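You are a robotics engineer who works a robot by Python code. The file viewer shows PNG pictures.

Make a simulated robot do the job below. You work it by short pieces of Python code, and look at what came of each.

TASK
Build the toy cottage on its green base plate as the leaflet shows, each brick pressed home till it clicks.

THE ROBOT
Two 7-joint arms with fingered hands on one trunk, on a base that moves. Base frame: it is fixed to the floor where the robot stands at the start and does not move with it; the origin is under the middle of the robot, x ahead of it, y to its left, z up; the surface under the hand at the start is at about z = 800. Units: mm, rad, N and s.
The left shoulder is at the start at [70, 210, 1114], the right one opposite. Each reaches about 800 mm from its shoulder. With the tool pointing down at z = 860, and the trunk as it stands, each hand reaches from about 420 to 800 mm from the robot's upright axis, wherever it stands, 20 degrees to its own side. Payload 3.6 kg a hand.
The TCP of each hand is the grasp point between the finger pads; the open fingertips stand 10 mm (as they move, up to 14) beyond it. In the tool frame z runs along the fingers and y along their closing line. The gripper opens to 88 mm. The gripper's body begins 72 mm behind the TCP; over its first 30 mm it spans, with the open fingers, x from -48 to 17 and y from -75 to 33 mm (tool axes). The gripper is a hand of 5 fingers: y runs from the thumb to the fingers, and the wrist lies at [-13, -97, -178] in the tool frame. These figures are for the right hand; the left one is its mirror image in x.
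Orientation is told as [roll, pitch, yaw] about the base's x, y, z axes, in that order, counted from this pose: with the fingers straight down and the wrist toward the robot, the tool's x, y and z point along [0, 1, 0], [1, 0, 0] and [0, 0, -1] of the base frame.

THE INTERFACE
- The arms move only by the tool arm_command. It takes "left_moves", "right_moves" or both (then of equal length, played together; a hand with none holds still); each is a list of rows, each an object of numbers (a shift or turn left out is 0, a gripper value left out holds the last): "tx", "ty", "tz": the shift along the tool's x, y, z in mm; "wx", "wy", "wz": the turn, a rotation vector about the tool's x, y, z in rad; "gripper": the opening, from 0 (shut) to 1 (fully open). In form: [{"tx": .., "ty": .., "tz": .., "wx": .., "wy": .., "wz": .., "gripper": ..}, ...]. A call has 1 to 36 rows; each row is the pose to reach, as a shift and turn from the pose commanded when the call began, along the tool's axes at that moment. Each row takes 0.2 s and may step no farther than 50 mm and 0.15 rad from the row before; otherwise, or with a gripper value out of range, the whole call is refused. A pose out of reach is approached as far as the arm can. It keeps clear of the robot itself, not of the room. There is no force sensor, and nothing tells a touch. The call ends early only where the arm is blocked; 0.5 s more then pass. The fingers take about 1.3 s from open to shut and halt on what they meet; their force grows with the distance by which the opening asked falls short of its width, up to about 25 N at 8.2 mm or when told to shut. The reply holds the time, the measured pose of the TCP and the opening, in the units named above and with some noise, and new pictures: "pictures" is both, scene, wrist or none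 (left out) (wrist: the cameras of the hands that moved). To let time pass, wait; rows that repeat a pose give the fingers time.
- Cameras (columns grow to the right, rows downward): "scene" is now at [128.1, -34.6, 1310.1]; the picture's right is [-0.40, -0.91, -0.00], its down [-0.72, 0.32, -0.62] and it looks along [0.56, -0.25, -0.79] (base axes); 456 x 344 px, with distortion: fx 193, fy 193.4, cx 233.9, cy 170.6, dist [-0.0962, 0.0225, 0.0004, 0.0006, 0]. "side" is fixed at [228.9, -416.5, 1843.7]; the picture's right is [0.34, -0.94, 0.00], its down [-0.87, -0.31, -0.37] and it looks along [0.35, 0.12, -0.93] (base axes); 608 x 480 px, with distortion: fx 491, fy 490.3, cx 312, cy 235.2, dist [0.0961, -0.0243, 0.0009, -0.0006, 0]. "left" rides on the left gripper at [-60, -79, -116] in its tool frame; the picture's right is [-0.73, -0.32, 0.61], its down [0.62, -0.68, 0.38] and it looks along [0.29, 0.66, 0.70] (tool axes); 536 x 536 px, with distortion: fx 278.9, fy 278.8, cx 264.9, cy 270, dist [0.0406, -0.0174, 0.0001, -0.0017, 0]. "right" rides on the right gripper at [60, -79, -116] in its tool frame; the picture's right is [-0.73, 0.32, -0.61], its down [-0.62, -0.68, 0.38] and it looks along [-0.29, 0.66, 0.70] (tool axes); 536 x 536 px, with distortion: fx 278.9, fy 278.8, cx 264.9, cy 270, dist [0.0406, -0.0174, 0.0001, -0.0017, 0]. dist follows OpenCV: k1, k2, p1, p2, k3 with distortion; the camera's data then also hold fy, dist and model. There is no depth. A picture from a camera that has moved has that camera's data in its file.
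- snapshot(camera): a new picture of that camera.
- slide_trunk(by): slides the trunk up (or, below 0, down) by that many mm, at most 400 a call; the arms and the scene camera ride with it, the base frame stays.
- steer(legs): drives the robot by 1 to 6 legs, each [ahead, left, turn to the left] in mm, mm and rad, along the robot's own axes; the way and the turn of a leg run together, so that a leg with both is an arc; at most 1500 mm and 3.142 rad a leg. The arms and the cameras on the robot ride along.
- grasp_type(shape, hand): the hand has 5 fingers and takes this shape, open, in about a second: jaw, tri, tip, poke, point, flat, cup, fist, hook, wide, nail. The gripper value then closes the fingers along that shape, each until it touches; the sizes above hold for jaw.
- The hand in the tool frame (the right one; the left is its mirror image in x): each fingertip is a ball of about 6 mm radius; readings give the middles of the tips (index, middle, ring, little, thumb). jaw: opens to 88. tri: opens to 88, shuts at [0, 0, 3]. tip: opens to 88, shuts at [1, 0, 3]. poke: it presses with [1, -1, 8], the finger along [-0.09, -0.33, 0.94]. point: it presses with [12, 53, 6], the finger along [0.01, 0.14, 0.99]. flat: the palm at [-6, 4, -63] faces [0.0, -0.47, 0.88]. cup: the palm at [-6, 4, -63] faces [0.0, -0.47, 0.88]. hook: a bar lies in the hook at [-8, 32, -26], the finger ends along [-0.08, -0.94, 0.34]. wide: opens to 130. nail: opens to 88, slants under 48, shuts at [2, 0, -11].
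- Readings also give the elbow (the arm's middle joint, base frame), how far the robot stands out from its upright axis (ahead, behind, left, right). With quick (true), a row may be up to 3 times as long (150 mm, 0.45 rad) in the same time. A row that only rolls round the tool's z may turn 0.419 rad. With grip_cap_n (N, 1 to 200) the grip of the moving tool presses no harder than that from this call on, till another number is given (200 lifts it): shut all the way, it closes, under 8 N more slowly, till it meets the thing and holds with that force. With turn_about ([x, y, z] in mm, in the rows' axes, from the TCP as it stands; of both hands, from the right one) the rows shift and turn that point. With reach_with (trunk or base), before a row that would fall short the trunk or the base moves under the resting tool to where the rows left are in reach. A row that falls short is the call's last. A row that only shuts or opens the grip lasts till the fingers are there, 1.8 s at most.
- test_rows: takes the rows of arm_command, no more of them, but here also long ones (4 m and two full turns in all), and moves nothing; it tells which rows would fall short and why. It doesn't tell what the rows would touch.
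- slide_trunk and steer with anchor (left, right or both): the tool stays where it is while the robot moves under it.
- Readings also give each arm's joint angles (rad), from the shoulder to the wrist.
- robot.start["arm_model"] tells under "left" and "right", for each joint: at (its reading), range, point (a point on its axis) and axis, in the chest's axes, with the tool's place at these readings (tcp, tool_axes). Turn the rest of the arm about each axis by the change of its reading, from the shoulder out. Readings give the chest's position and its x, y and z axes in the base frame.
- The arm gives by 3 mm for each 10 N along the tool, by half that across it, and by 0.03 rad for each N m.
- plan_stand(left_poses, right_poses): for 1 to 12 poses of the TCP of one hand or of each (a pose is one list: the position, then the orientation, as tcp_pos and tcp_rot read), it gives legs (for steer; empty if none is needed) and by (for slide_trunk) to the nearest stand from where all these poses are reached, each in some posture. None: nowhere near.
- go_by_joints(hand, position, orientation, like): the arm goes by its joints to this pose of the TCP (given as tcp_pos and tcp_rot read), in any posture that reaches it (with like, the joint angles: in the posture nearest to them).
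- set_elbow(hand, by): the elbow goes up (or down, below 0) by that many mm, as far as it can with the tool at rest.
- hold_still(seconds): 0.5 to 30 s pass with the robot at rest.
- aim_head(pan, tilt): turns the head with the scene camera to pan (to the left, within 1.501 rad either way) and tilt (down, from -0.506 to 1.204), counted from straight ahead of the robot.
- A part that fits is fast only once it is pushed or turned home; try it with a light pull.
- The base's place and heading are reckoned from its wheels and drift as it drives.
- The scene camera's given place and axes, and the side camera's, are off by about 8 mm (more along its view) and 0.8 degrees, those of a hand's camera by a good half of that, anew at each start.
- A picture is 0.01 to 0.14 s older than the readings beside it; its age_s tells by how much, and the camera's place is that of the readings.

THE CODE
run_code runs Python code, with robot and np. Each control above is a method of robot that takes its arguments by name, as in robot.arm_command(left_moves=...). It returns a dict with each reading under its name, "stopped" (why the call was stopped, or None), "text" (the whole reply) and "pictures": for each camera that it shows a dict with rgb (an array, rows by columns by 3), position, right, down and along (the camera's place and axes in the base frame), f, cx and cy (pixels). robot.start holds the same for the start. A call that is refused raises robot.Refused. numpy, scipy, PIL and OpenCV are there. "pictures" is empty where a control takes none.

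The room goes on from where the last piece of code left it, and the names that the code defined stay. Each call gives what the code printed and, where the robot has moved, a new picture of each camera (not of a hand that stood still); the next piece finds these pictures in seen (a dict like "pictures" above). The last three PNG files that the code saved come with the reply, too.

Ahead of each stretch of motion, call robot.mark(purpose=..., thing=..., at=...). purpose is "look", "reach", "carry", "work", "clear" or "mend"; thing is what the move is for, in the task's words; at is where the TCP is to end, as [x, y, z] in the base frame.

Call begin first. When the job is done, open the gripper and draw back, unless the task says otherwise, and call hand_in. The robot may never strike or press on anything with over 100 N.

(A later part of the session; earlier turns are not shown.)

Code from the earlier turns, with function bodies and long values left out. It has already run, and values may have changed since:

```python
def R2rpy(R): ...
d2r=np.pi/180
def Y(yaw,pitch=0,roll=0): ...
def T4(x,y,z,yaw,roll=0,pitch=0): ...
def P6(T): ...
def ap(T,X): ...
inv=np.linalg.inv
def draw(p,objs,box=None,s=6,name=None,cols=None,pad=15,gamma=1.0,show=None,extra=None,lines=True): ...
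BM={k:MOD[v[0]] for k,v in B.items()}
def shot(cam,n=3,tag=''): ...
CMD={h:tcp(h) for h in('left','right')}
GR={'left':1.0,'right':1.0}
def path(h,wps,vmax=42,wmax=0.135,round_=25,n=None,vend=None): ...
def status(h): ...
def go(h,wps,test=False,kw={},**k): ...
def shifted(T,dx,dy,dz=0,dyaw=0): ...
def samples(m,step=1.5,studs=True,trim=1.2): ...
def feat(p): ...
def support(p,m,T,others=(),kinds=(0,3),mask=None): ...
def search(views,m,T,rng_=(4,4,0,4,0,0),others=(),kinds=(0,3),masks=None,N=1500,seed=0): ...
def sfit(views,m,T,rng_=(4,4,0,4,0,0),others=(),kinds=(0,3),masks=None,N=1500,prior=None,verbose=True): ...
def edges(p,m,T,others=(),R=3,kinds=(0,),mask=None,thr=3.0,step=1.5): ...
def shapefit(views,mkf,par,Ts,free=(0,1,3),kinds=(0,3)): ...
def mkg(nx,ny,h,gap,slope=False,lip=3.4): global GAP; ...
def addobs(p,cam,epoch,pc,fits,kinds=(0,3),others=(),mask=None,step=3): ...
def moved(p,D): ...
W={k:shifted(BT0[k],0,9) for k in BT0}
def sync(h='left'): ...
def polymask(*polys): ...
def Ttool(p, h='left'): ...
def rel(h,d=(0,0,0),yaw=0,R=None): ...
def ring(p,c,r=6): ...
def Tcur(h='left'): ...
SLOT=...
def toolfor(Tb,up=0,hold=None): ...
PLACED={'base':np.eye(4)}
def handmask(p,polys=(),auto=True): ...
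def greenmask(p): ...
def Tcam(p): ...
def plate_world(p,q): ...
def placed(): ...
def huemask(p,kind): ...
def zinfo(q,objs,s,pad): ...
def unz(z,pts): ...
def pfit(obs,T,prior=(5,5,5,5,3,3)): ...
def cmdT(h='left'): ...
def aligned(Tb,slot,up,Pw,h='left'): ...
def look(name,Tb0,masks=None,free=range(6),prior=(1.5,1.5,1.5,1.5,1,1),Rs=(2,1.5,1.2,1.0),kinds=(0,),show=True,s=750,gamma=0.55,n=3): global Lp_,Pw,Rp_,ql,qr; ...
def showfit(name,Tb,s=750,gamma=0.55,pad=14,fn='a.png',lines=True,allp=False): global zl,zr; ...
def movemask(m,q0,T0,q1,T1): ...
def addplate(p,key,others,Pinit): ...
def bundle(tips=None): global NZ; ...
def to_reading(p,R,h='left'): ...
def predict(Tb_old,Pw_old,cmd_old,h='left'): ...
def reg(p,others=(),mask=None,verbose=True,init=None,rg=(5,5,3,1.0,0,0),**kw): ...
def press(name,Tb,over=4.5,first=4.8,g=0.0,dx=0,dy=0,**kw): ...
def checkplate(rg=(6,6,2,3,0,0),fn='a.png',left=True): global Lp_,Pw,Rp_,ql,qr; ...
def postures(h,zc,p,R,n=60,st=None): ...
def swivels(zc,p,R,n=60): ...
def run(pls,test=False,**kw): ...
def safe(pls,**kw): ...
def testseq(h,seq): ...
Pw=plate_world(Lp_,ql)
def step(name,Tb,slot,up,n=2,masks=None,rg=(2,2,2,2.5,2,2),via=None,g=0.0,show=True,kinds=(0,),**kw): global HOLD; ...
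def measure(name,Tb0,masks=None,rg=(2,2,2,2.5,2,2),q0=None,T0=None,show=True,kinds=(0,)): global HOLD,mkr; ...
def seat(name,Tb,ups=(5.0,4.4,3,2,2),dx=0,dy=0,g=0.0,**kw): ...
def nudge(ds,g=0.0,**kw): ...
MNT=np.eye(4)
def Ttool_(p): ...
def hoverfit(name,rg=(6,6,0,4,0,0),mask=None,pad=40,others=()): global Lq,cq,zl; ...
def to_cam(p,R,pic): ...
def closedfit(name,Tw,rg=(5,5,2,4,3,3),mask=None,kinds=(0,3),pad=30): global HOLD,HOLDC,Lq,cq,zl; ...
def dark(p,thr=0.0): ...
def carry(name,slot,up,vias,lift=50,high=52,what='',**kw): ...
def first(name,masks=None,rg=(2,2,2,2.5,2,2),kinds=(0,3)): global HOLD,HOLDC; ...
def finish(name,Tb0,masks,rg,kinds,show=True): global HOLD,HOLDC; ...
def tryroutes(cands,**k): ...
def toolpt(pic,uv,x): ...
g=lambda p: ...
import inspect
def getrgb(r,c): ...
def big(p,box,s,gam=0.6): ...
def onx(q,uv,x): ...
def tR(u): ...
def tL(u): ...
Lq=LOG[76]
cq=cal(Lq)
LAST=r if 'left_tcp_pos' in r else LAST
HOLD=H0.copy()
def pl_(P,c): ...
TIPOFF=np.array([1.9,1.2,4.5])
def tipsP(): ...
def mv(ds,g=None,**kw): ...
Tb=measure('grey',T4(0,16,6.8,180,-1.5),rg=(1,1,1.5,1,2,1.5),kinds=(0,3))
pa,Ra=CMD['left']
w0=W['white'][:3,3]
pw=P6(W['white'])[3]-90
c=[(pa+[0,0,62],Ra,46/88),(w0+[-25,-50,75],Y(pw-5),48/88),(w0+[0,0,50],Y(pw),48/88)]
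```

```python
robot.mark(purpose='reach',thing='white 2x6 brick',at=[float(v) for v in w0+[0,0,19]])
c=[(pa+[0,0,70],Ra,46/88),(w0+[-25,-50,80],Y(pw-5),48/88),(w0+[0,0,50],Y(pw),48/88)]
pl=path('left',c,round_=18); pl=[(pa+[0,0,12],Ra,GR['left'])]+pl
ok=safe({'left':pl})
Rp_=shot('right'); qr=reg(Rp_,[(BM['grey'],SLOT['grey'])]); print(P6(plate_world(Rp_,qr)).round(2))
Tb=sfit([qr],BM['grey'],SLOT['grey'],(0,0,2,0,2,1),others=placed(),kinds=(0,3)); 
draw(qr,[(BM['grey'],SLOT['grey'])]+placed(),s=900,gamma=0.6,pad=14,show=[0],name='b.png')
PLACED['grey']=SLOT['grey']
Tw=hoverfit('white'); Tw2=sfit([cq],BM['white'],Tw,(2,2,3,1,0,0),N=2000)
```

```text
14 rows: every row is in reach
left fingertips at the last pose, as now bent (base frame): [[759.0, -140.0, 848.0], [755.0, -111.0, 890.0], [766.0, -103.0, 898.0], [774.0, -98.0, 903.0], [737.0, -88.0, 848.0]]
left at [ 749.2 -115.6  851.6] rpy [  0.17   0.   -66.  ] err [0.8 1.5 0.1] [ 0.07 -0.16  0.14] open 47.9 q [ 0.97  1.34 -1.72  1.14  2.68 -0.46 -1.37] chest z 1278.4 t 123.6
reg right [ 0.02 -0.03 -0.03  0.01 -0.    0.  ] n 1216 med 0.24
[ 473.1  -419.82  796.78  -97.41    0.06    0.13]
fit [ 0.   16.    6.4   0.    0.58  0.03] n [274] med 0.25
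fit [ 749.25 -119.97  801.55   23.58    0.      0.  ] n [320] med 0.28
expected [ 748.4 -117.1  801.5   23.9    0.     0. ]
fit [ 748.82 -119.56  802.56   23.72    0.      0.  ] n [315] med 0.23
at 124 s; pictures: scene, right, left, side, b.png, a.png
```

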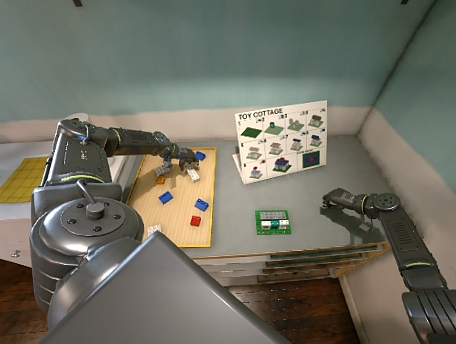

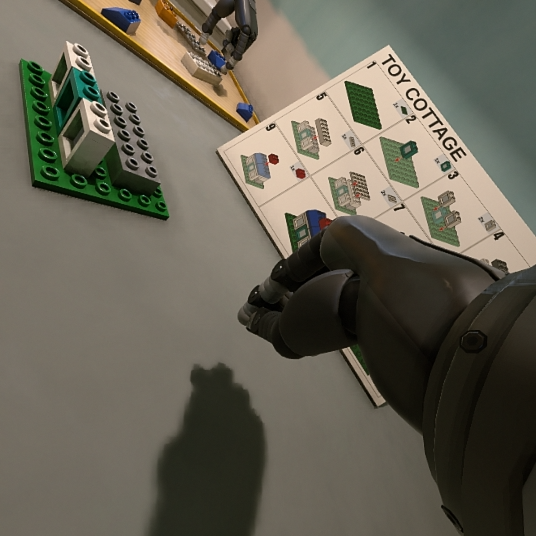

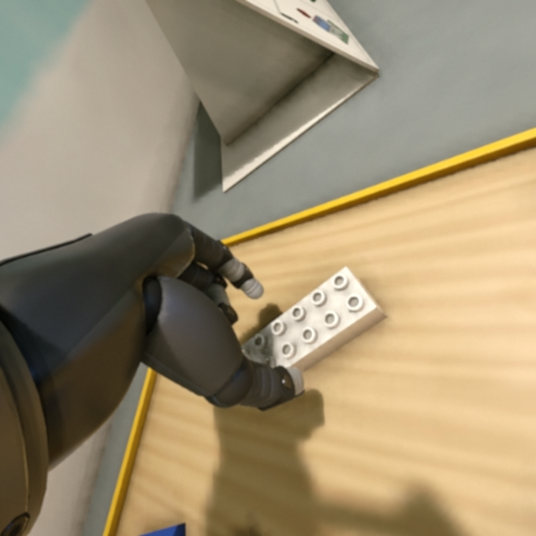

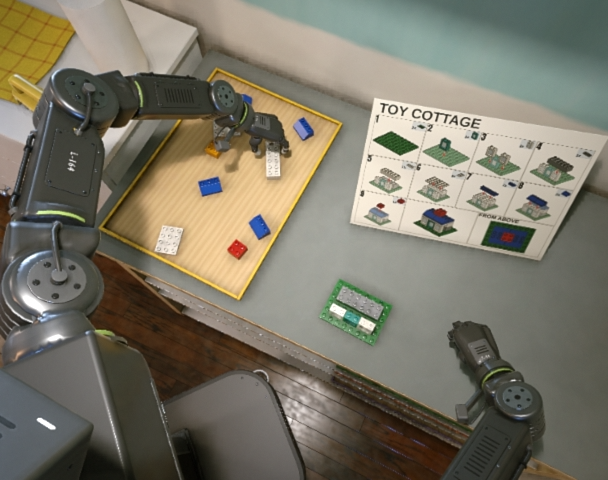

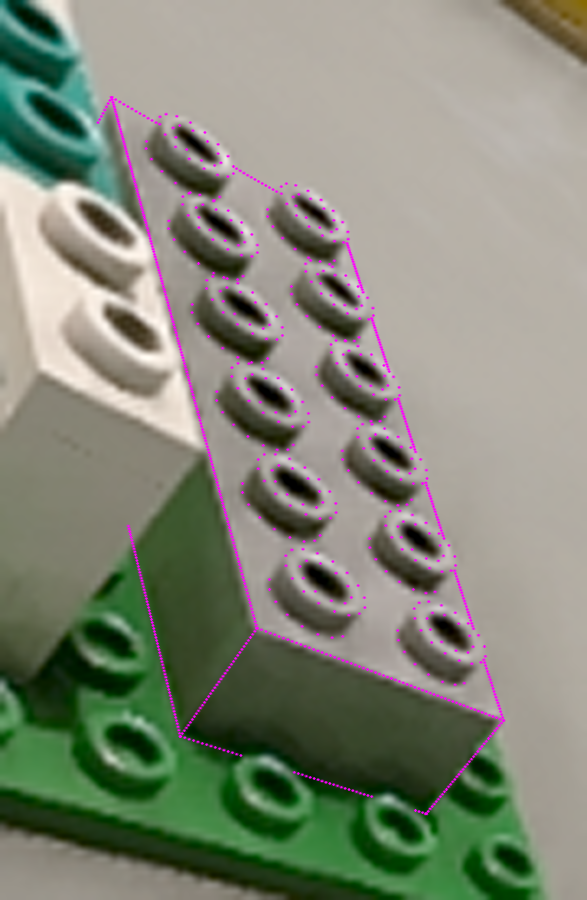

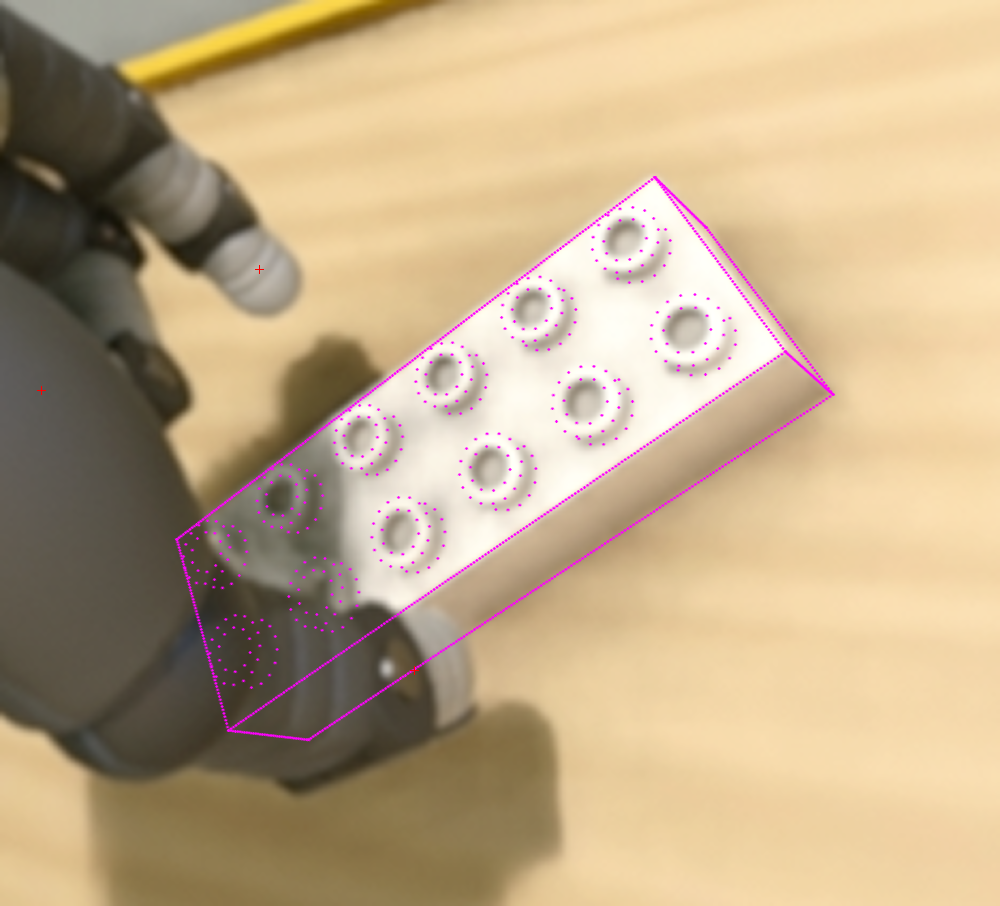

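```python
def grasp_pose(Tw_,psi,z,dx=0,dy=0,tipz=2.5):
    R=Y(psi); p=ap(Tw_,[dx,dy,z])-R@(TIPOFF+[0,0,tipz]); return p,R
pg,Rg=grasp_pose(Tw2,P6(Tw2)[3]-90,14.6); p1,R1=to_cam(pg,Rg,Lq); print(p1.round(1))
pl=path('left',[(p1,R1,46/88)],n=3)+[(p1,R1,0.0)]
ok=safe({'left':pl},grip_cap_n=10)
Tg=closedfit('white',Tw2,rg=(3,3,2,3,2,2)); H0=HOLD.copy()
print(ap(inv(HOLD),np.array(LAST['left_fingertips'])+TIPOFF)[[0,4]].round(1))
```

```text
[ 745.4 -119.5  825.8]
4 rows: every row is in reach
left fingertips at the last pose, as now bent (base frame): [[758.0, -145.0, 821.0], [752.0, -113.0, 863.0], [764.0, -105.0, 871.0], [771.0, -100.0, 876.0], [734.0, -91.0, 821.0]]
left at [ 746.5 -118.5  824.7] rpy [  0.06   0.11 -66.  ] err [ 1.1  1.  -1.1] [ 0.25 -0.18  0.38] open 27.0 q [ 0.75  1.27 -1.48  1.06  2.64 -0.48 -1.39] chest z 1277.7 t 126.0
fit [ 745.71 -117.31  804.34   22.12    2.02    1.46] n [257] med 0.33
tips in brick frame [[-0.8, -17.7, 17.6], [4.1, 3.4, 61.7], [18.7, 7.2, 69.4], [27.1, 8.6, 74.2], [-1.9, 20.5, 16.8]]
[[  1.2 -19.   13.2]
 [  0.1  19.2  12.4]]
at 126 s; pictures: scene, left, side, a.png
```

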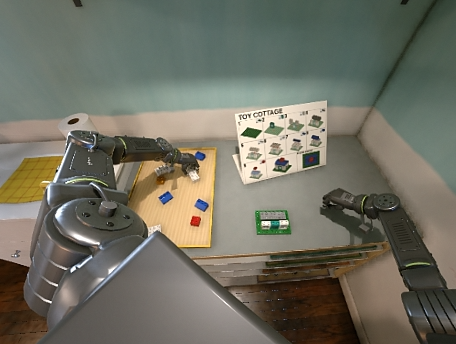

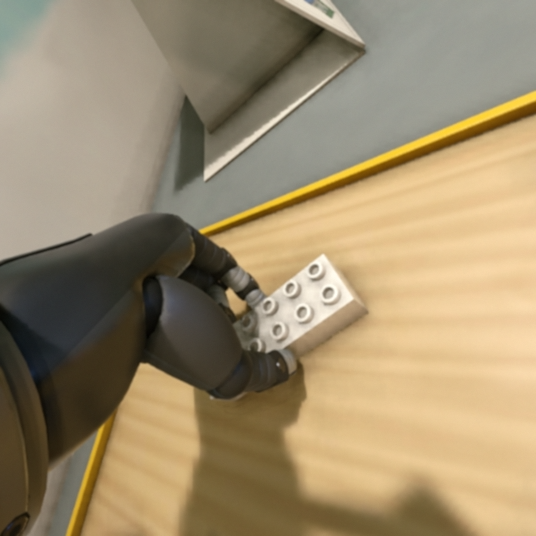

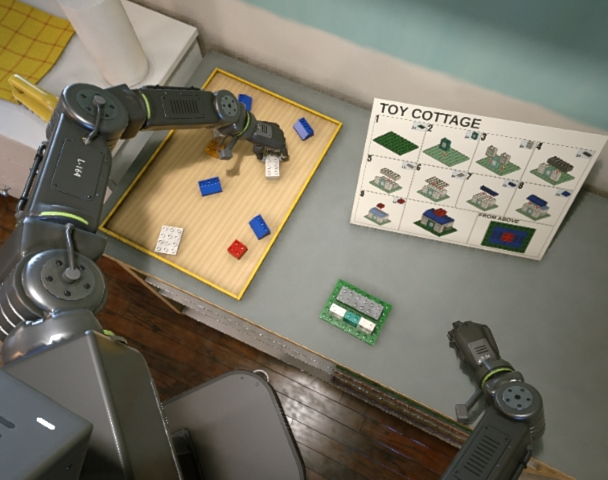

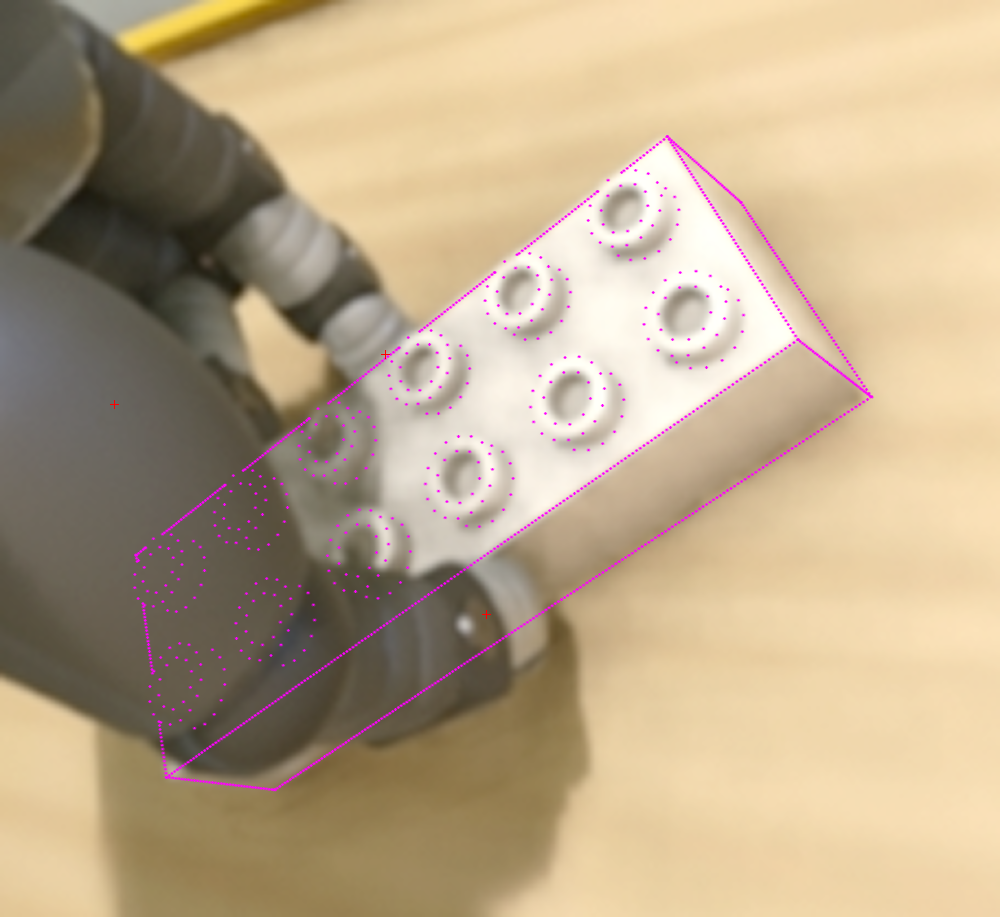

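```python
HOLD=inv(Ttool_(Lq))@T4(*P6(Tg)[:2],802.8,P6(Tg)[3]); HOLDC=inv(MNT)@HOLD
SLOT['white']=T4(0,16,25.6,180)
pt_,Rt=toolfor(W['base']@shifted(SLOT['white'],-2,0),15); print(pt_.round(1),(R2rpy(Rt)/d2r).round(1))
pa,Ra=CMD['left']
c=[(pa+[0,0,50],Ra),(np.array([600,-270,900.]),Y(-38)),(pt_+[5,5,30],Rt),(pt_,Rt)]
tryroutes([c])
robot.mark(purpose='carry',thing='white 2x6 brick',at=[float(v) for v in pt_-[0,0,11]])
ok=safe({'left':path('left',c)})
if ok:
    Tb=first('white'); print(P6(Tb).round(2))
```

```text
[ 490.1 -421.1  858.1] [ 0.   0.1 -5.6]
0 13 every row is in reach
13 rows: every row is in reach
left fingertips at the last pose, as now bent (base frame): [[510.0, -423.0, 852.0], [490.0, -414.0, 897.0], [488.0, -400.0, 904.0], [488.0, -391.0, 909.0], [471.0, -419.0, 853.0]]
left at [ 492.5 -422.1  856.3] rpy [ 0.29  0.11 -5.67] err [ 2.4 -1.  -1.8] [ 0.25 -0.05 -0.04] open 26.4 q [ 1.41  0.44 -2.18  1.78  0.71 -1.39  2.39] chest z 1275.1 t 130.1
reg left [-0.03  0.02  0.   -0.   -0.01  0.01] n 1095 med 0.27
reg right [ 0.01  0.01  0.01 -0.    0.   -0.  ] n 1350 med 0.23
plate [ 473.11 -418.96  796.98  -97.41   -0.41    0.32] [ 473.62 -420.19  796.99  -97.6     0.04   -0.03]
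rigid [  0.83  17.43  37.86 179.94  -0.46   0.11]
fit [   0.1    18.55   37.57 -178.6     1.08    0.2 ] n [265, 310] med 0.22
tips [[-0.2, 16.8, 2.6], [7.5, -1.4, -49.0], [0.4, -19.5, 1.6]] reg tilt [-0.41  0.32]
split 756
[   0.1    18.55   37.57 -178.6     1.08    0.2 ]
at 130 s; pictures: scene, left, side, a.png
```

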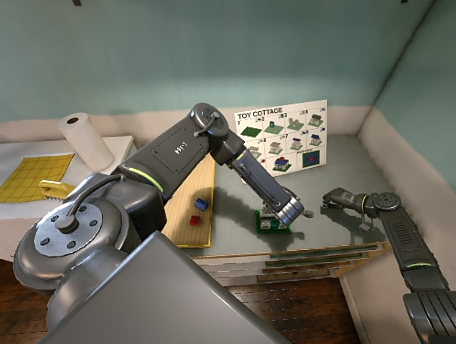

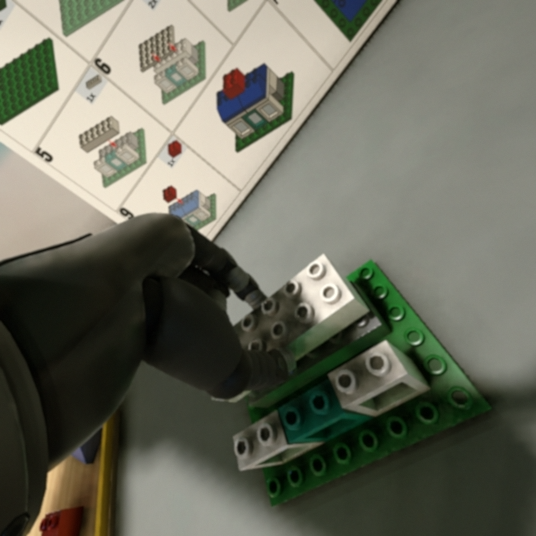

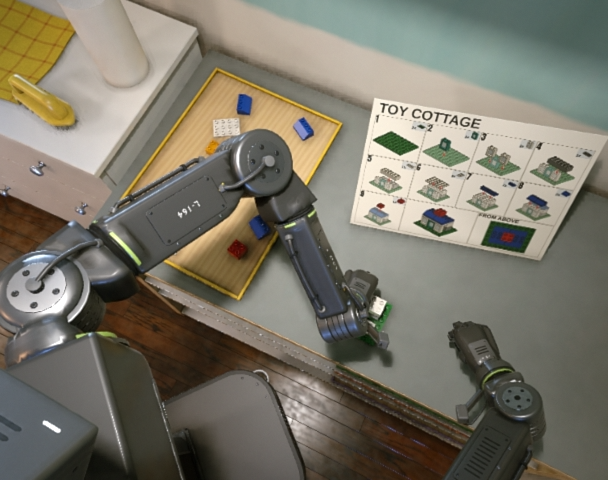

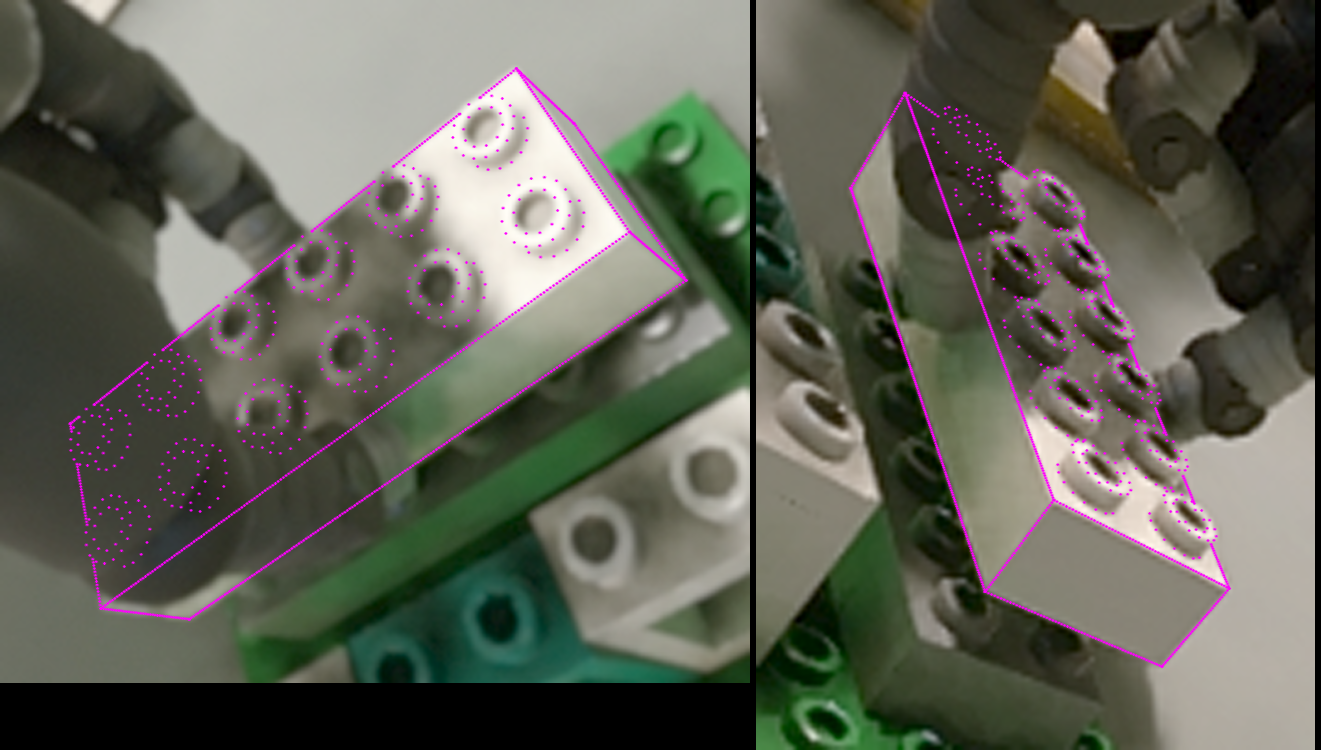

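```python
sl=shifted(SLOT['white'],0.3,0.3)
pa,Ra=aligned(Tb,sl,7.0,Pw); pb,Rb=aligned(Tb,sl,3.7,Pw)
ok=safe({'left':[(pa,Ra,0.0),(pb,Rb,0.0),(pb,Rb,0.0),(pb,Rb,35/88)]})
Tb=measure('white',shifted(sl,0,0,4),kinds=(0,3))
print(P6(Tb).round(2))
```

```text
4 rows: every row is in reach
left fingertips at the last pose, as now bent (base frame): [[507.0, -423.0, 844.0], [487.0, -414.0, 895.0], [487.0, -400.0, 902.0], [487.0, -390.0, 906.0], [470.0, -419.0, 844.0]]
left at [ 489.3 -420.6  846.4] rpy [ 0.29 -1.03 -6.82] err [ 1.9  0.3 -3.4] [ 0.06 -0.11  0.23] open 34.7 q [ 1.39  0.43 -2.2   1.77  0.67 -1.39  2.4 ] chest z 1275.1 t 132.0
reg left [-0.01  0.   -0.02 -0.    0.    0.  ] n 967 med 0.36
reg right [ 0.01 -0.    0.    0.    0.   -0.  ] n 1311 med 0.21
plate [ 473.12 -417.73  798.28  -97.33   -0.5     0.17] [ 473.95 -420.35  796.96  -97.5     0.      0.04]
fit [   0.06   15.92   29.44 -179.96   -0.76    0.02] n [261, 315] med 0.22
by rigid hold [  -0.9   16.3   26.8 -179.9   -0.1   -0. ] tips [[0.6, 22.9, 2.7], [6.5, -2.9, -41.5], [0.2, -23.4, 2.0]]
split 756
[   0.06   15.92   29.44 -179.96   -0.76    0.02]
at 132 s; pictures: scene, left, side, a.png
```

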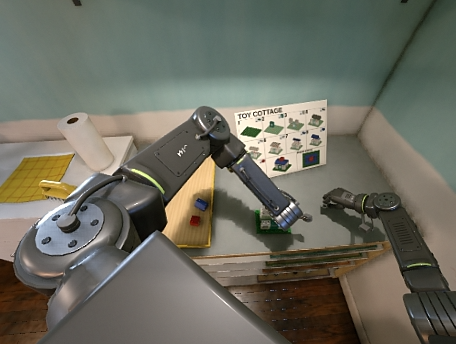

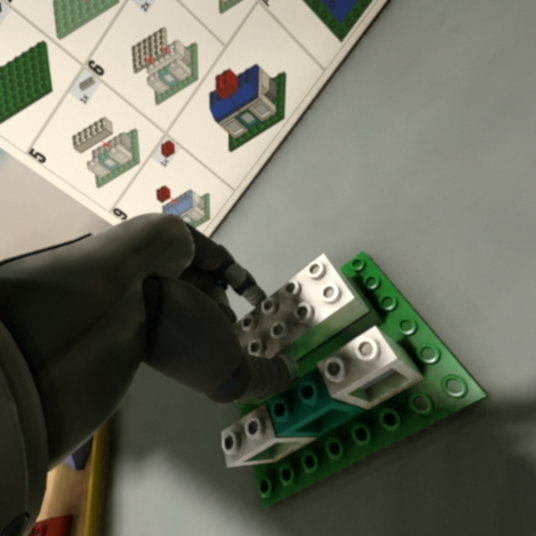

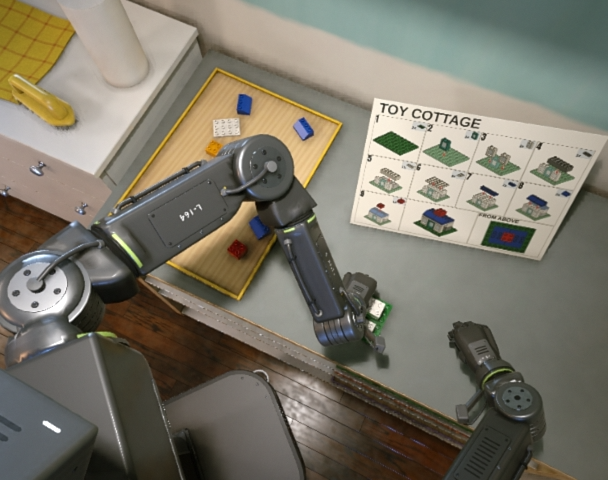

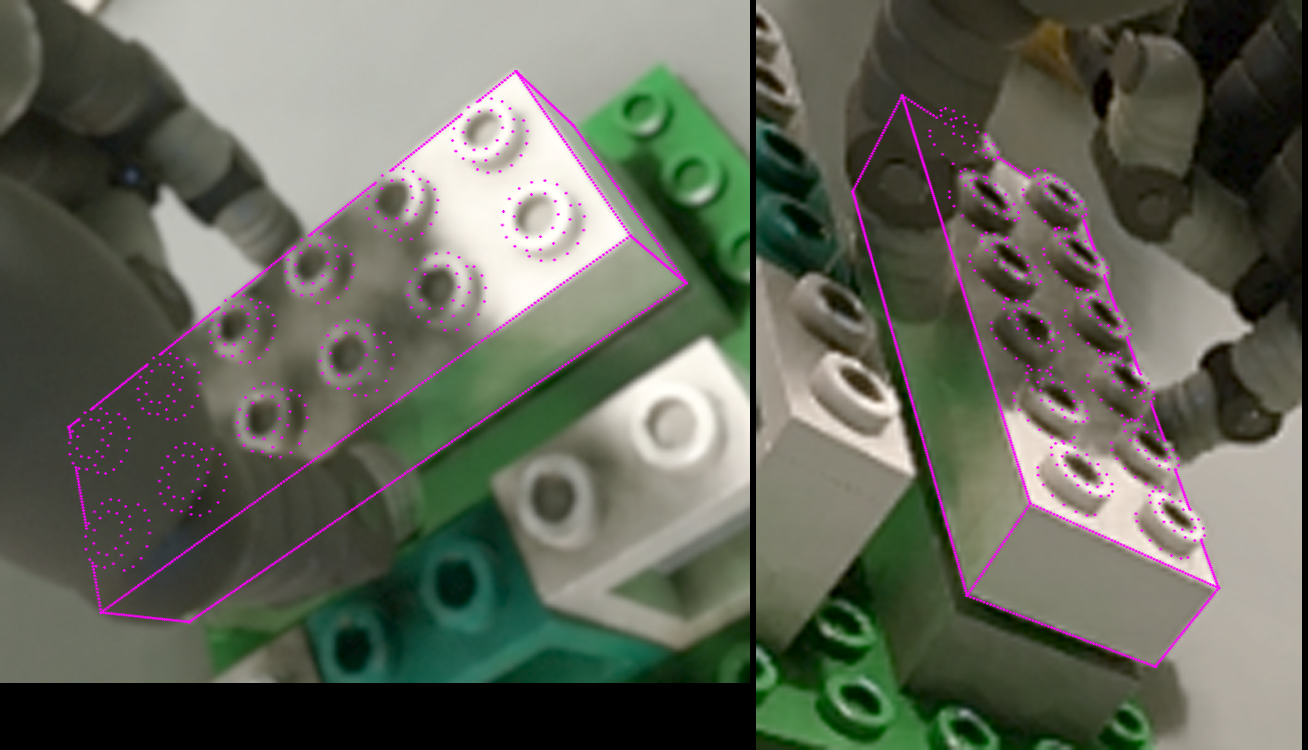

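```python
Tbw=W['base']@Tb; psi=(P6(Tbw)[3]+360)%360-180; print(psi)
ph,Rh=grasp_pose(Tbw,psi,25.2+8); ph=ph+[-1.0,0.5,2.5]; pa,Ra=CMD['left']
c=[(pa+[0,0,28],Ra,39/88),(np.array([ph[0],ph[1],ph[2]+14]),Y(-25),46/88),(np.array([ph[0],ph[1],ph[2]+10]),Y(-80),53/88),(ph,Rh,53/88)]
pl=path('left',c,wmax=0.14,round_=15)
print([ap(inv(W['base']),p)[2].round(0) for p,_,_ in pl])
robot.mark(purpose='reach',thing='white 2x6 brick',at=[float(v) for v in ph-[0,0,10]])
ok=safe({'left':pl})
Tb=measure('white',Tb,rg=(1,1,0.7,1,0.7,0.7),kinds=(0,3))
print(P6(Tb).round(2)); print(tipsP()[[0,4]].round(1))
```

```text
-97.46476477534122
[np.float64(75.0), np.float64(83.0), np.float64(85.0), np.float64(86.0), np.float64(85.0), np.float64(85.0), np.float64(84.0), np.float64(84.0), np.float64(83.0), np.float64(83.0), np.float64(81.0), np.float64(77.0), np.float64(74.0), np.float64(72.0)]
14 rows: every row is in reach
left fingertips at the last pose, as now bent (base frame): [[485.0, -442.0, 862.0], [496.0, -417.0, 906.0], [510.0, -416.0, 913.0], [520.0, -418.0, 919.0], [491.0, -396.0, 863.0]]
left at [ 489.5 -420.   866.7] rpy [  0.06   0.06 -97.17] err [ 3.4 -0.8 -1.7] [ 0.05 -0.06  0.29] open 52.1 q [ 1.6   0.7  -2.42  1.77  0.54 -0.18  1.03] chest z 1276.3 t 135.4
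reg left [ 0.01  0.02 -0.01 -0.01  0.   -0.  ] n 968 med 0.36
reg right [ 0.01 -0.01 -0.    0.    0.    0.  ] n 1339 med 0.22
plate [ 473.71 -420.92  796.92  -97.49    0.1     0.21] [ 474.1  -420.25  796.98  -97.52    0.09    0.07]
fit [  0.15  16.04  29.37 179.87  -0.75   0.06] n [377, 358] med 0.18
by rigid hold [-3.8 16.2 50.9 89.8  0.6  0.2] tips [[0.0, 32.6, 2.6], [6.1, -3.1, -39.8], [-0.9, -32.8, 1.2]]
split 572
[  0.15  16.04  29.37 179.87  -0.75   0.06]
[[ 30.8  16.6  62.3]
 [-34.6  15.5  63.7]]
at 135 s; pictures: scene, left, side, a.png
```

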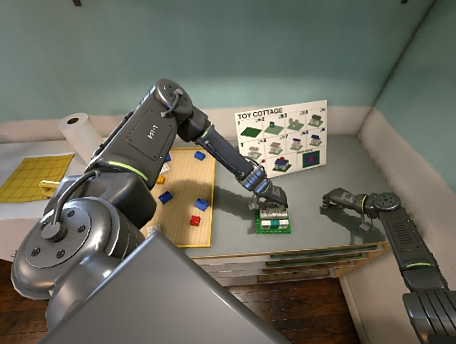

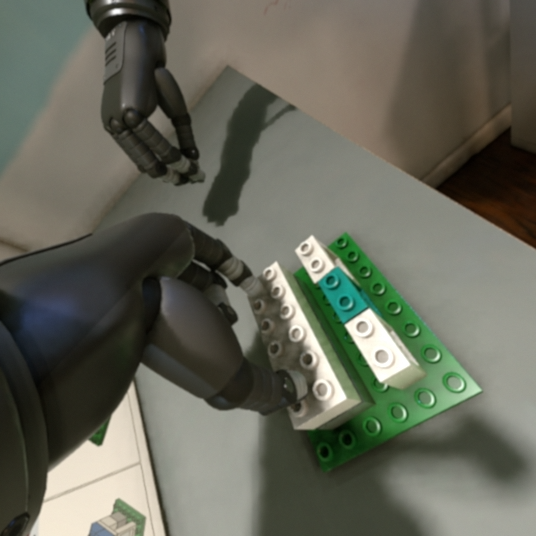

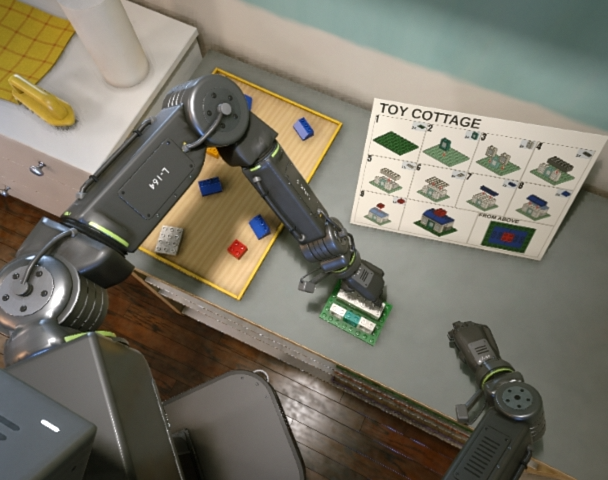

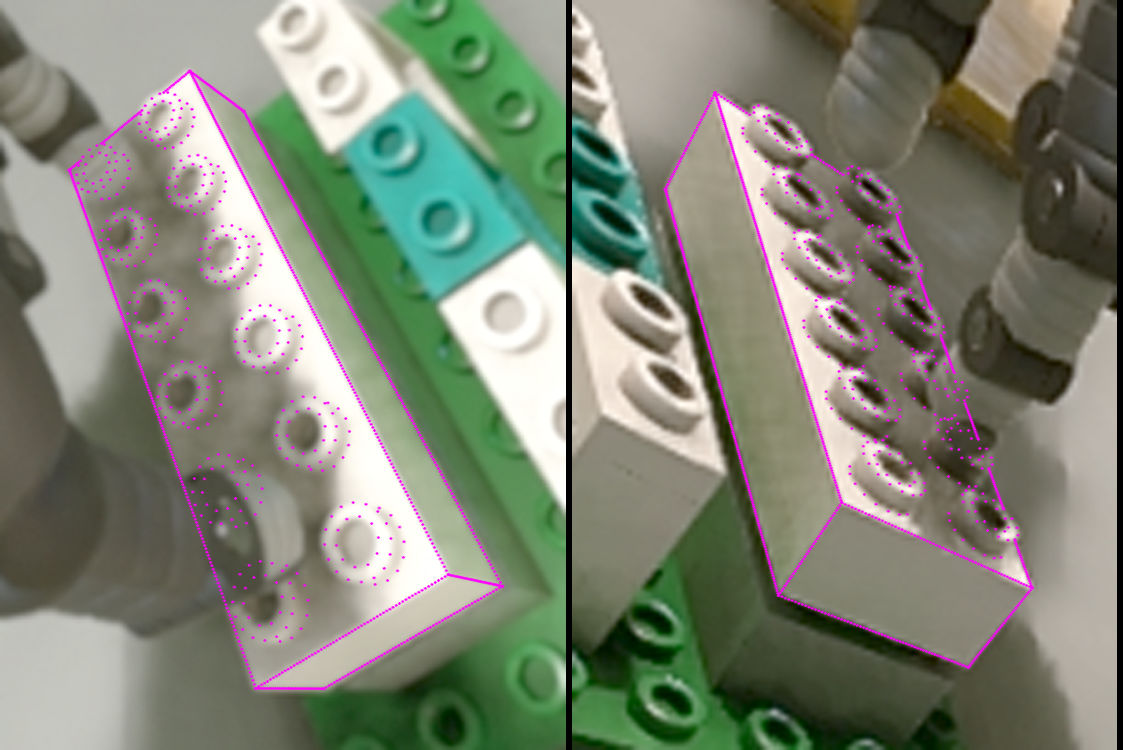

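```python
robot.mark(purpose='work',thing='white 2x6 brick',at=[float(v) for v in CMD['left'][0]-[0,0,12]])
ok=mv([(1.9,0,-4.5),(1.9,0,-8),(1.9,0,-11),(1.9,0,-12)],g=49.5/88)
Tb=measure('white',Tb,rg=(1,1,1.5,1,1,0.7),kinds=(0,3))
print(P6(Tb).round(2)); print(ap(inv(Tb),tipsP())[[0,4]].round(1))
```

```text
4 rows: every row is in reach
left fingertips at the last pose, as now bent (base frame): [[484.0, -453.0, 850.0], [495.0, -419.0, 893.0], [510.0, -418.0, 900.0], [519.0, -418.0, 905.0], [492.0, -388.0, 851.0]]
left at [ 488.8 -421.4  858.2] rpy [  0.    -0.17 -97.17] err [ 2.9 -0.4  1.8] [-0.17  0.02  0.29] open 46.8 q [ 1.56  0.69 -2.4   1.74  0.53 -0.18  1.03] chest z 1275.4 t 136.7
reg left [ 0.01  0.   -0.01 -0.    0.    0.  ] n 967 med 0.36
reg right [ 0.01 -0.01 -0.01  0.    0.    0.  ] n 1343 med 0.21
plate [ 473.36 -421.65  797.15  -97.36    0.04   -0.01] [ 473.23 -419.94  794.98  -97.43    0.1     0.12]
fit [   0.16   15.98   29.05 -180.09   -1.54   -0.19] n [371, 360] med 0.18
by rigid hold [  1.2  15.7  20.7 179.7  -0.7   0.1] tips [[-0.1, 29.0, 3.6], [6.9, -2.3, -38.5], [0.4, -30.8, 2.3]]
split 561
[  0.16  15.98  29.05 179.91  -1.54  -0.19]
[[-29.8  -0.3  23.6]
 [ 30.   -0.5  24.6]]
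at 137 s; pictures: scene, left, side, a.png
```

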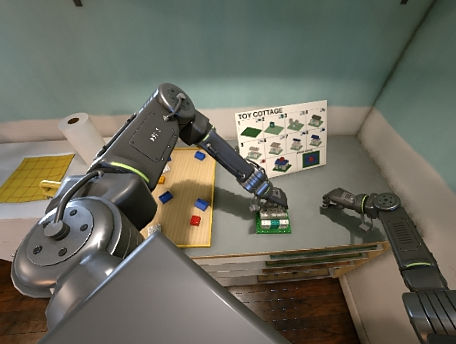

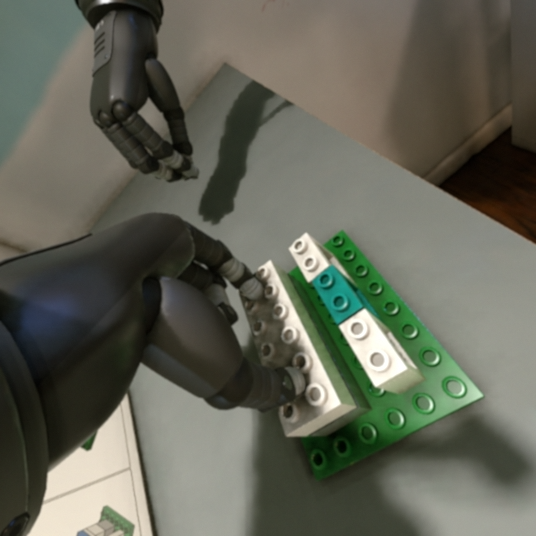

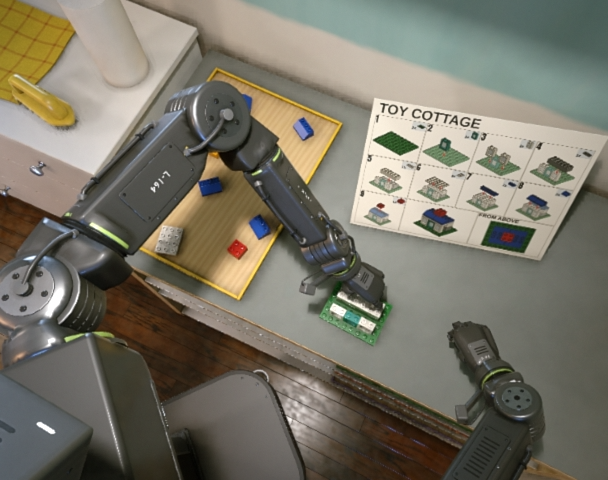

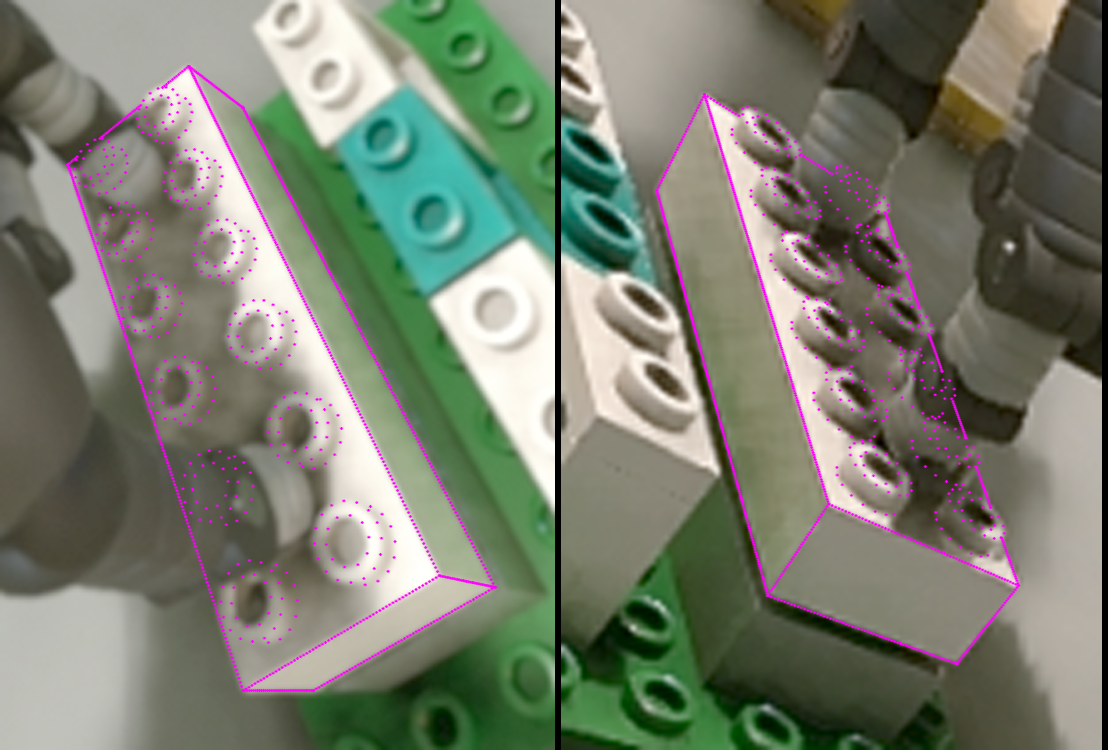

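```python
ok=mv([(0,0.8,-5),(0,1.6,-10),(0,2.2,-14.5),(0,2.2,-14.5)])
Tb=measure('white',T4(0,16,26.2,180),rg=(1,1,2,1,2,1),kinds=(0,3))
print(P6(Tb).round(2)); print(ap(inv(Tb),tipsP())[[0,4]].round(1))
```

```text
4 rows: every row is in reach
left fingertips at the last pose, as now bent (base frame): [[487.0, -450.0, 836.0], [498.0, -419.0, 878.0], [512.0, -418.0, 886.0], [521.0, -418.0, 891.0], [494.0, -391.0, 837.0]]
left at [ 489.1 -424.   855.3] rpy [  0.    -0.29 -97.29] err [ 1.  -2.7 13.4] [-0.28  0.04  0.18] open 50.2 q [ 1.55  0.68 -2.4   1.7   0.53 -0.16  1.02] chest z 1276.7 t 138.2
reg left [-0.    0.01 -0.   -0.   -0.    0.  ] n 1003 med 0.34
reg right [ 0.01 -0.01 -0.    0.    0.    0.  ] n 1335 med 0.21
plate [ 473.37 -421.57  797.17  -97.36    0.16    0.12] [ 475.14 -419.9   795.83  -97.52    0.18    0.08]
fit [  0.06  15.94  25.56 179.94  -0.17   0.02] n [367, 358] med 0.2
by rigid hold [  2.8  16.7  26.1 179.8  -1.4   0.1] tips [[0.3, 28.9, 4.6], [6.9, -2.3, -38.5], [0.0, -32.3, 2.9]]
split 556
[  0.06  15.94  25.56 179.94  -0.17   0.02]
[[-30.8  -0.5  23.4]
 [ 30.4   0.   24.8]]
at 138 s; pictures: scene, left, side, a.png
```

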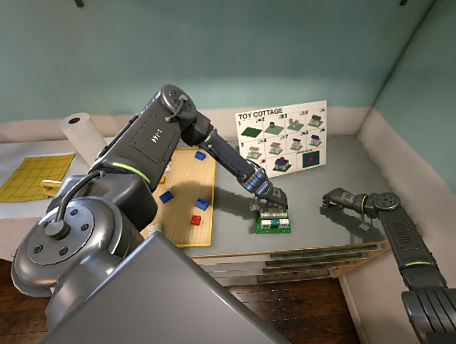

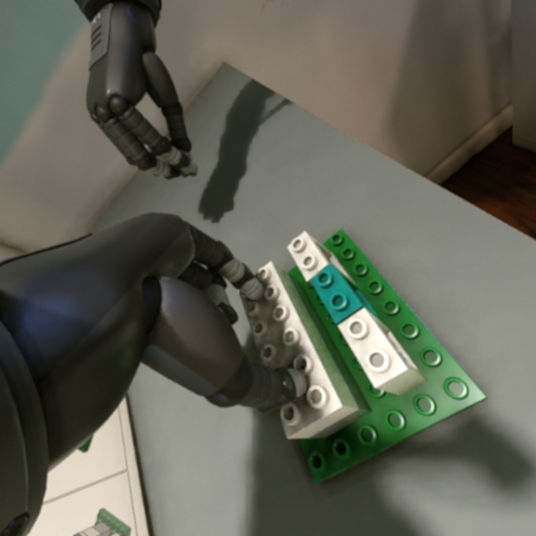

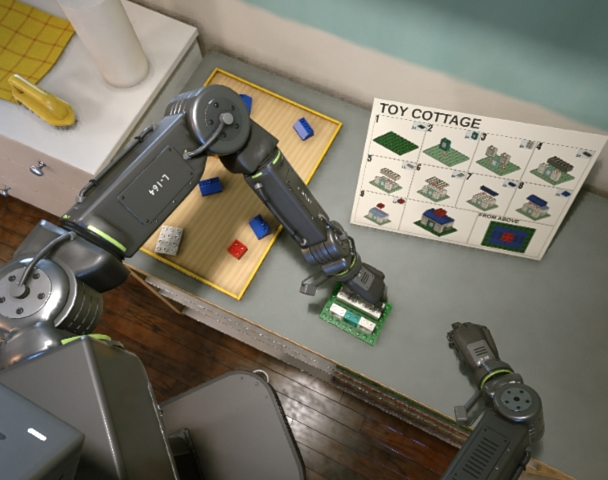

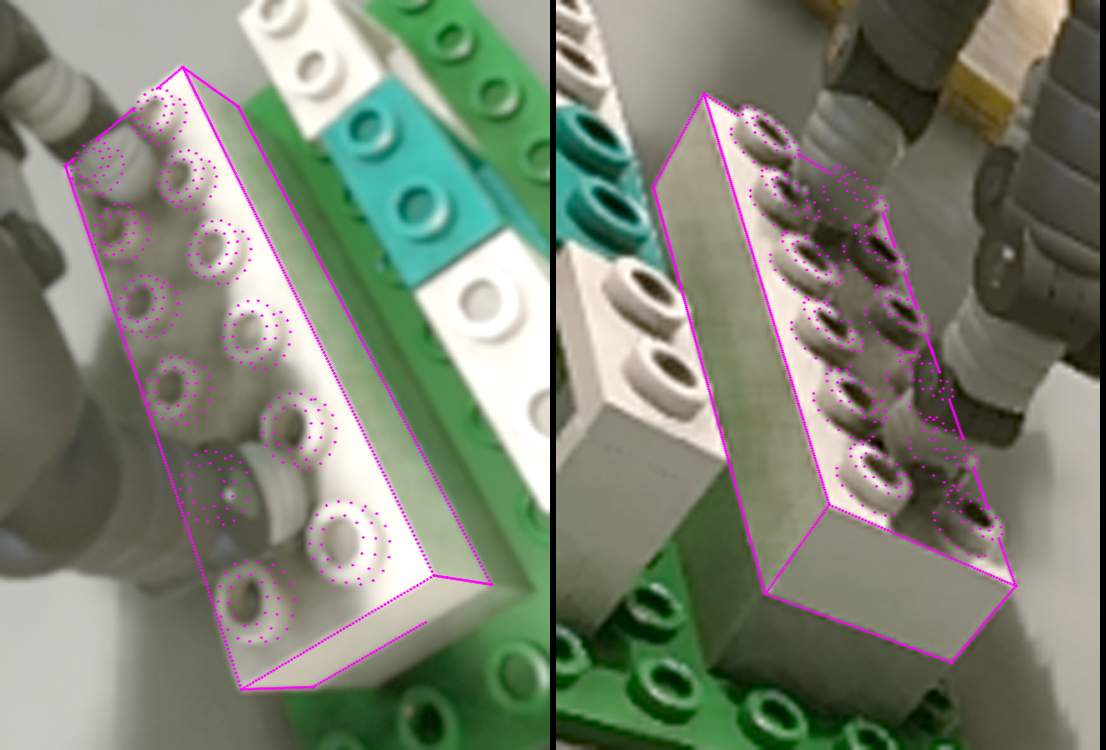

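```python
PLACED['white']=SLOT['white']
print({k:P6(v)[:4].round(1).tolist() for k,v in W.items()}); print(BM.keys())
pa,Ra=CMD['left']; w0=W['plN'][:3,3]; pw=P6(W['plN'])[3]-180
c=[(pa+[0,0,60],Ra,52/88),(np.array([500,-200,900.]),Y(-90),58/88),(w0+[0,-25,70],Y(pw),62/88),(w0+[0,0,42],Y(pw),62/88)]
tryroutes([c,c+[(w0+[0,0,10],Y(pw))]])
```

```text
{'door': [862.7, 86.6, 801.5, 14.1], 'winL': [550.5, 110.7, 801.5, 101.2], 'winR': [468.2, -124.9, 801.5, 60.5], 'grey': [667.5, 107.3, 801.5, -11.0], 'white': [748.4, -117.1, 801.5, 23.9], 'plN': [479.3, 23.6, 801.5, 100.8], 'plF': [794.7, 25.2, 801.5, 26.1], 's1': [869.1, 8.8, 801.5, 15.8], 's2': [855.1, -153.6, 801.5, -128.4], 's3': [631.5, -7.2, 801.5, -53.5], 's4': [577.2, -153.9, 801.5, -128.3], 'red': [510.2, -129.7, 801.5, -17.2], 'orange': [725.9, 24.1, 801.5, -8.0], 'base': [474.3, -420.7, 796.3, -97.5], 'door0': [786.4, 100.9, 801.5, 17.7], 'base0': [458.7, -431.2, 796.1, -97.8]}
dict_keys(['door', 'winL', 'winR', 'grey', 'white', 'plN', 'plF', 's1', 's2', 's3', 's4', 'red', 'orange', 'base', 'door0', 'base0'])
0 14 every row is in reach
1 15 every row is in reach
at 138 s; pictures: scene, side
```

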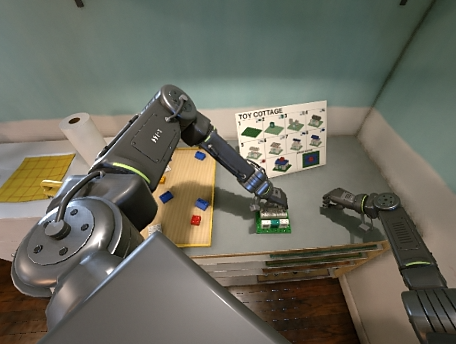

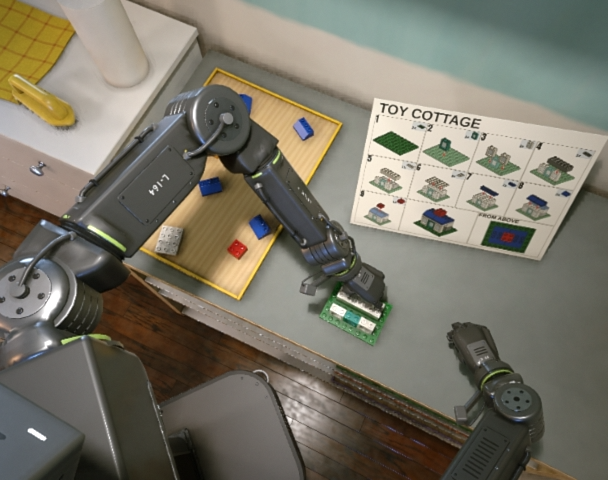

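```python
robot.mark(purpose='reach',thing='first white 3x4 roof plate',at=[float(v) for v in w0+[0,0,12]])
c=[(pa+[0,0,55],Ra,52/88),(np.array([500,-200,890.]),Y(-90),58/88),(w0+[0,-25,62],Y(pw),62/88),(w0+[0,0,38],Y(pw),62/88)]
pl=[(pa+[0,0,12],Ra,GR['left'])]+path('left',c,round_=20)
ok=safe({'left':pl})
Rp_=shot('right'); qr=reg(Rp_); print(P6(plate_world(Rp_,qr)).round(2))
draw(qr,[(BM['white'],SLOT['white'])]+placed(),s=900,gamma=0.6,pad=30,show=[0],name='b.png',lines=False)
Tw=hoverfit('plN'); Tw2=sfit([cq],BM['plN'],Tw,(2,2,3,1,0,0),N=2000)
```

```text
15 rows: every row is in reach
left fingertips at the last pose, as now bent (base frame): [[486.0, -5.0, 834.0], [487.0, 28.0, 877.0], [500.0, 33.0, 885.0], [508.0, 36.0, 890.0], [474.0, 55.0, 835.0]]
left at [478.5  25.2 837.7] rpy [  0.23   0.17 -79.24] err [-0.8  1.6 -1.8] [ 0.21 -0.19  0.  ] open 65.4 q [ 1.7   2.27 -2.54  1.88  2.11 -0.51 -1.58] chest z 1278.7 t 141.8
reg right [-0.   -0.01 -0.    0.   -0.    0.  ] n 1698 med 0.21
[ 476.75 -420.16  796.44  -97.      0.02    0.16]
fit [481.57  20.71 801.55 100.94   0.     0.  ] n [289] med 0.5
expected [479.3  23.6 801.5 100.8   0.    0. ]
fit [480.68  21.44 803.26 100.71   0.     0.  ] n [300] med 0.34
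at 142 s; pictures: scene, left, side, b.png, a.png
```

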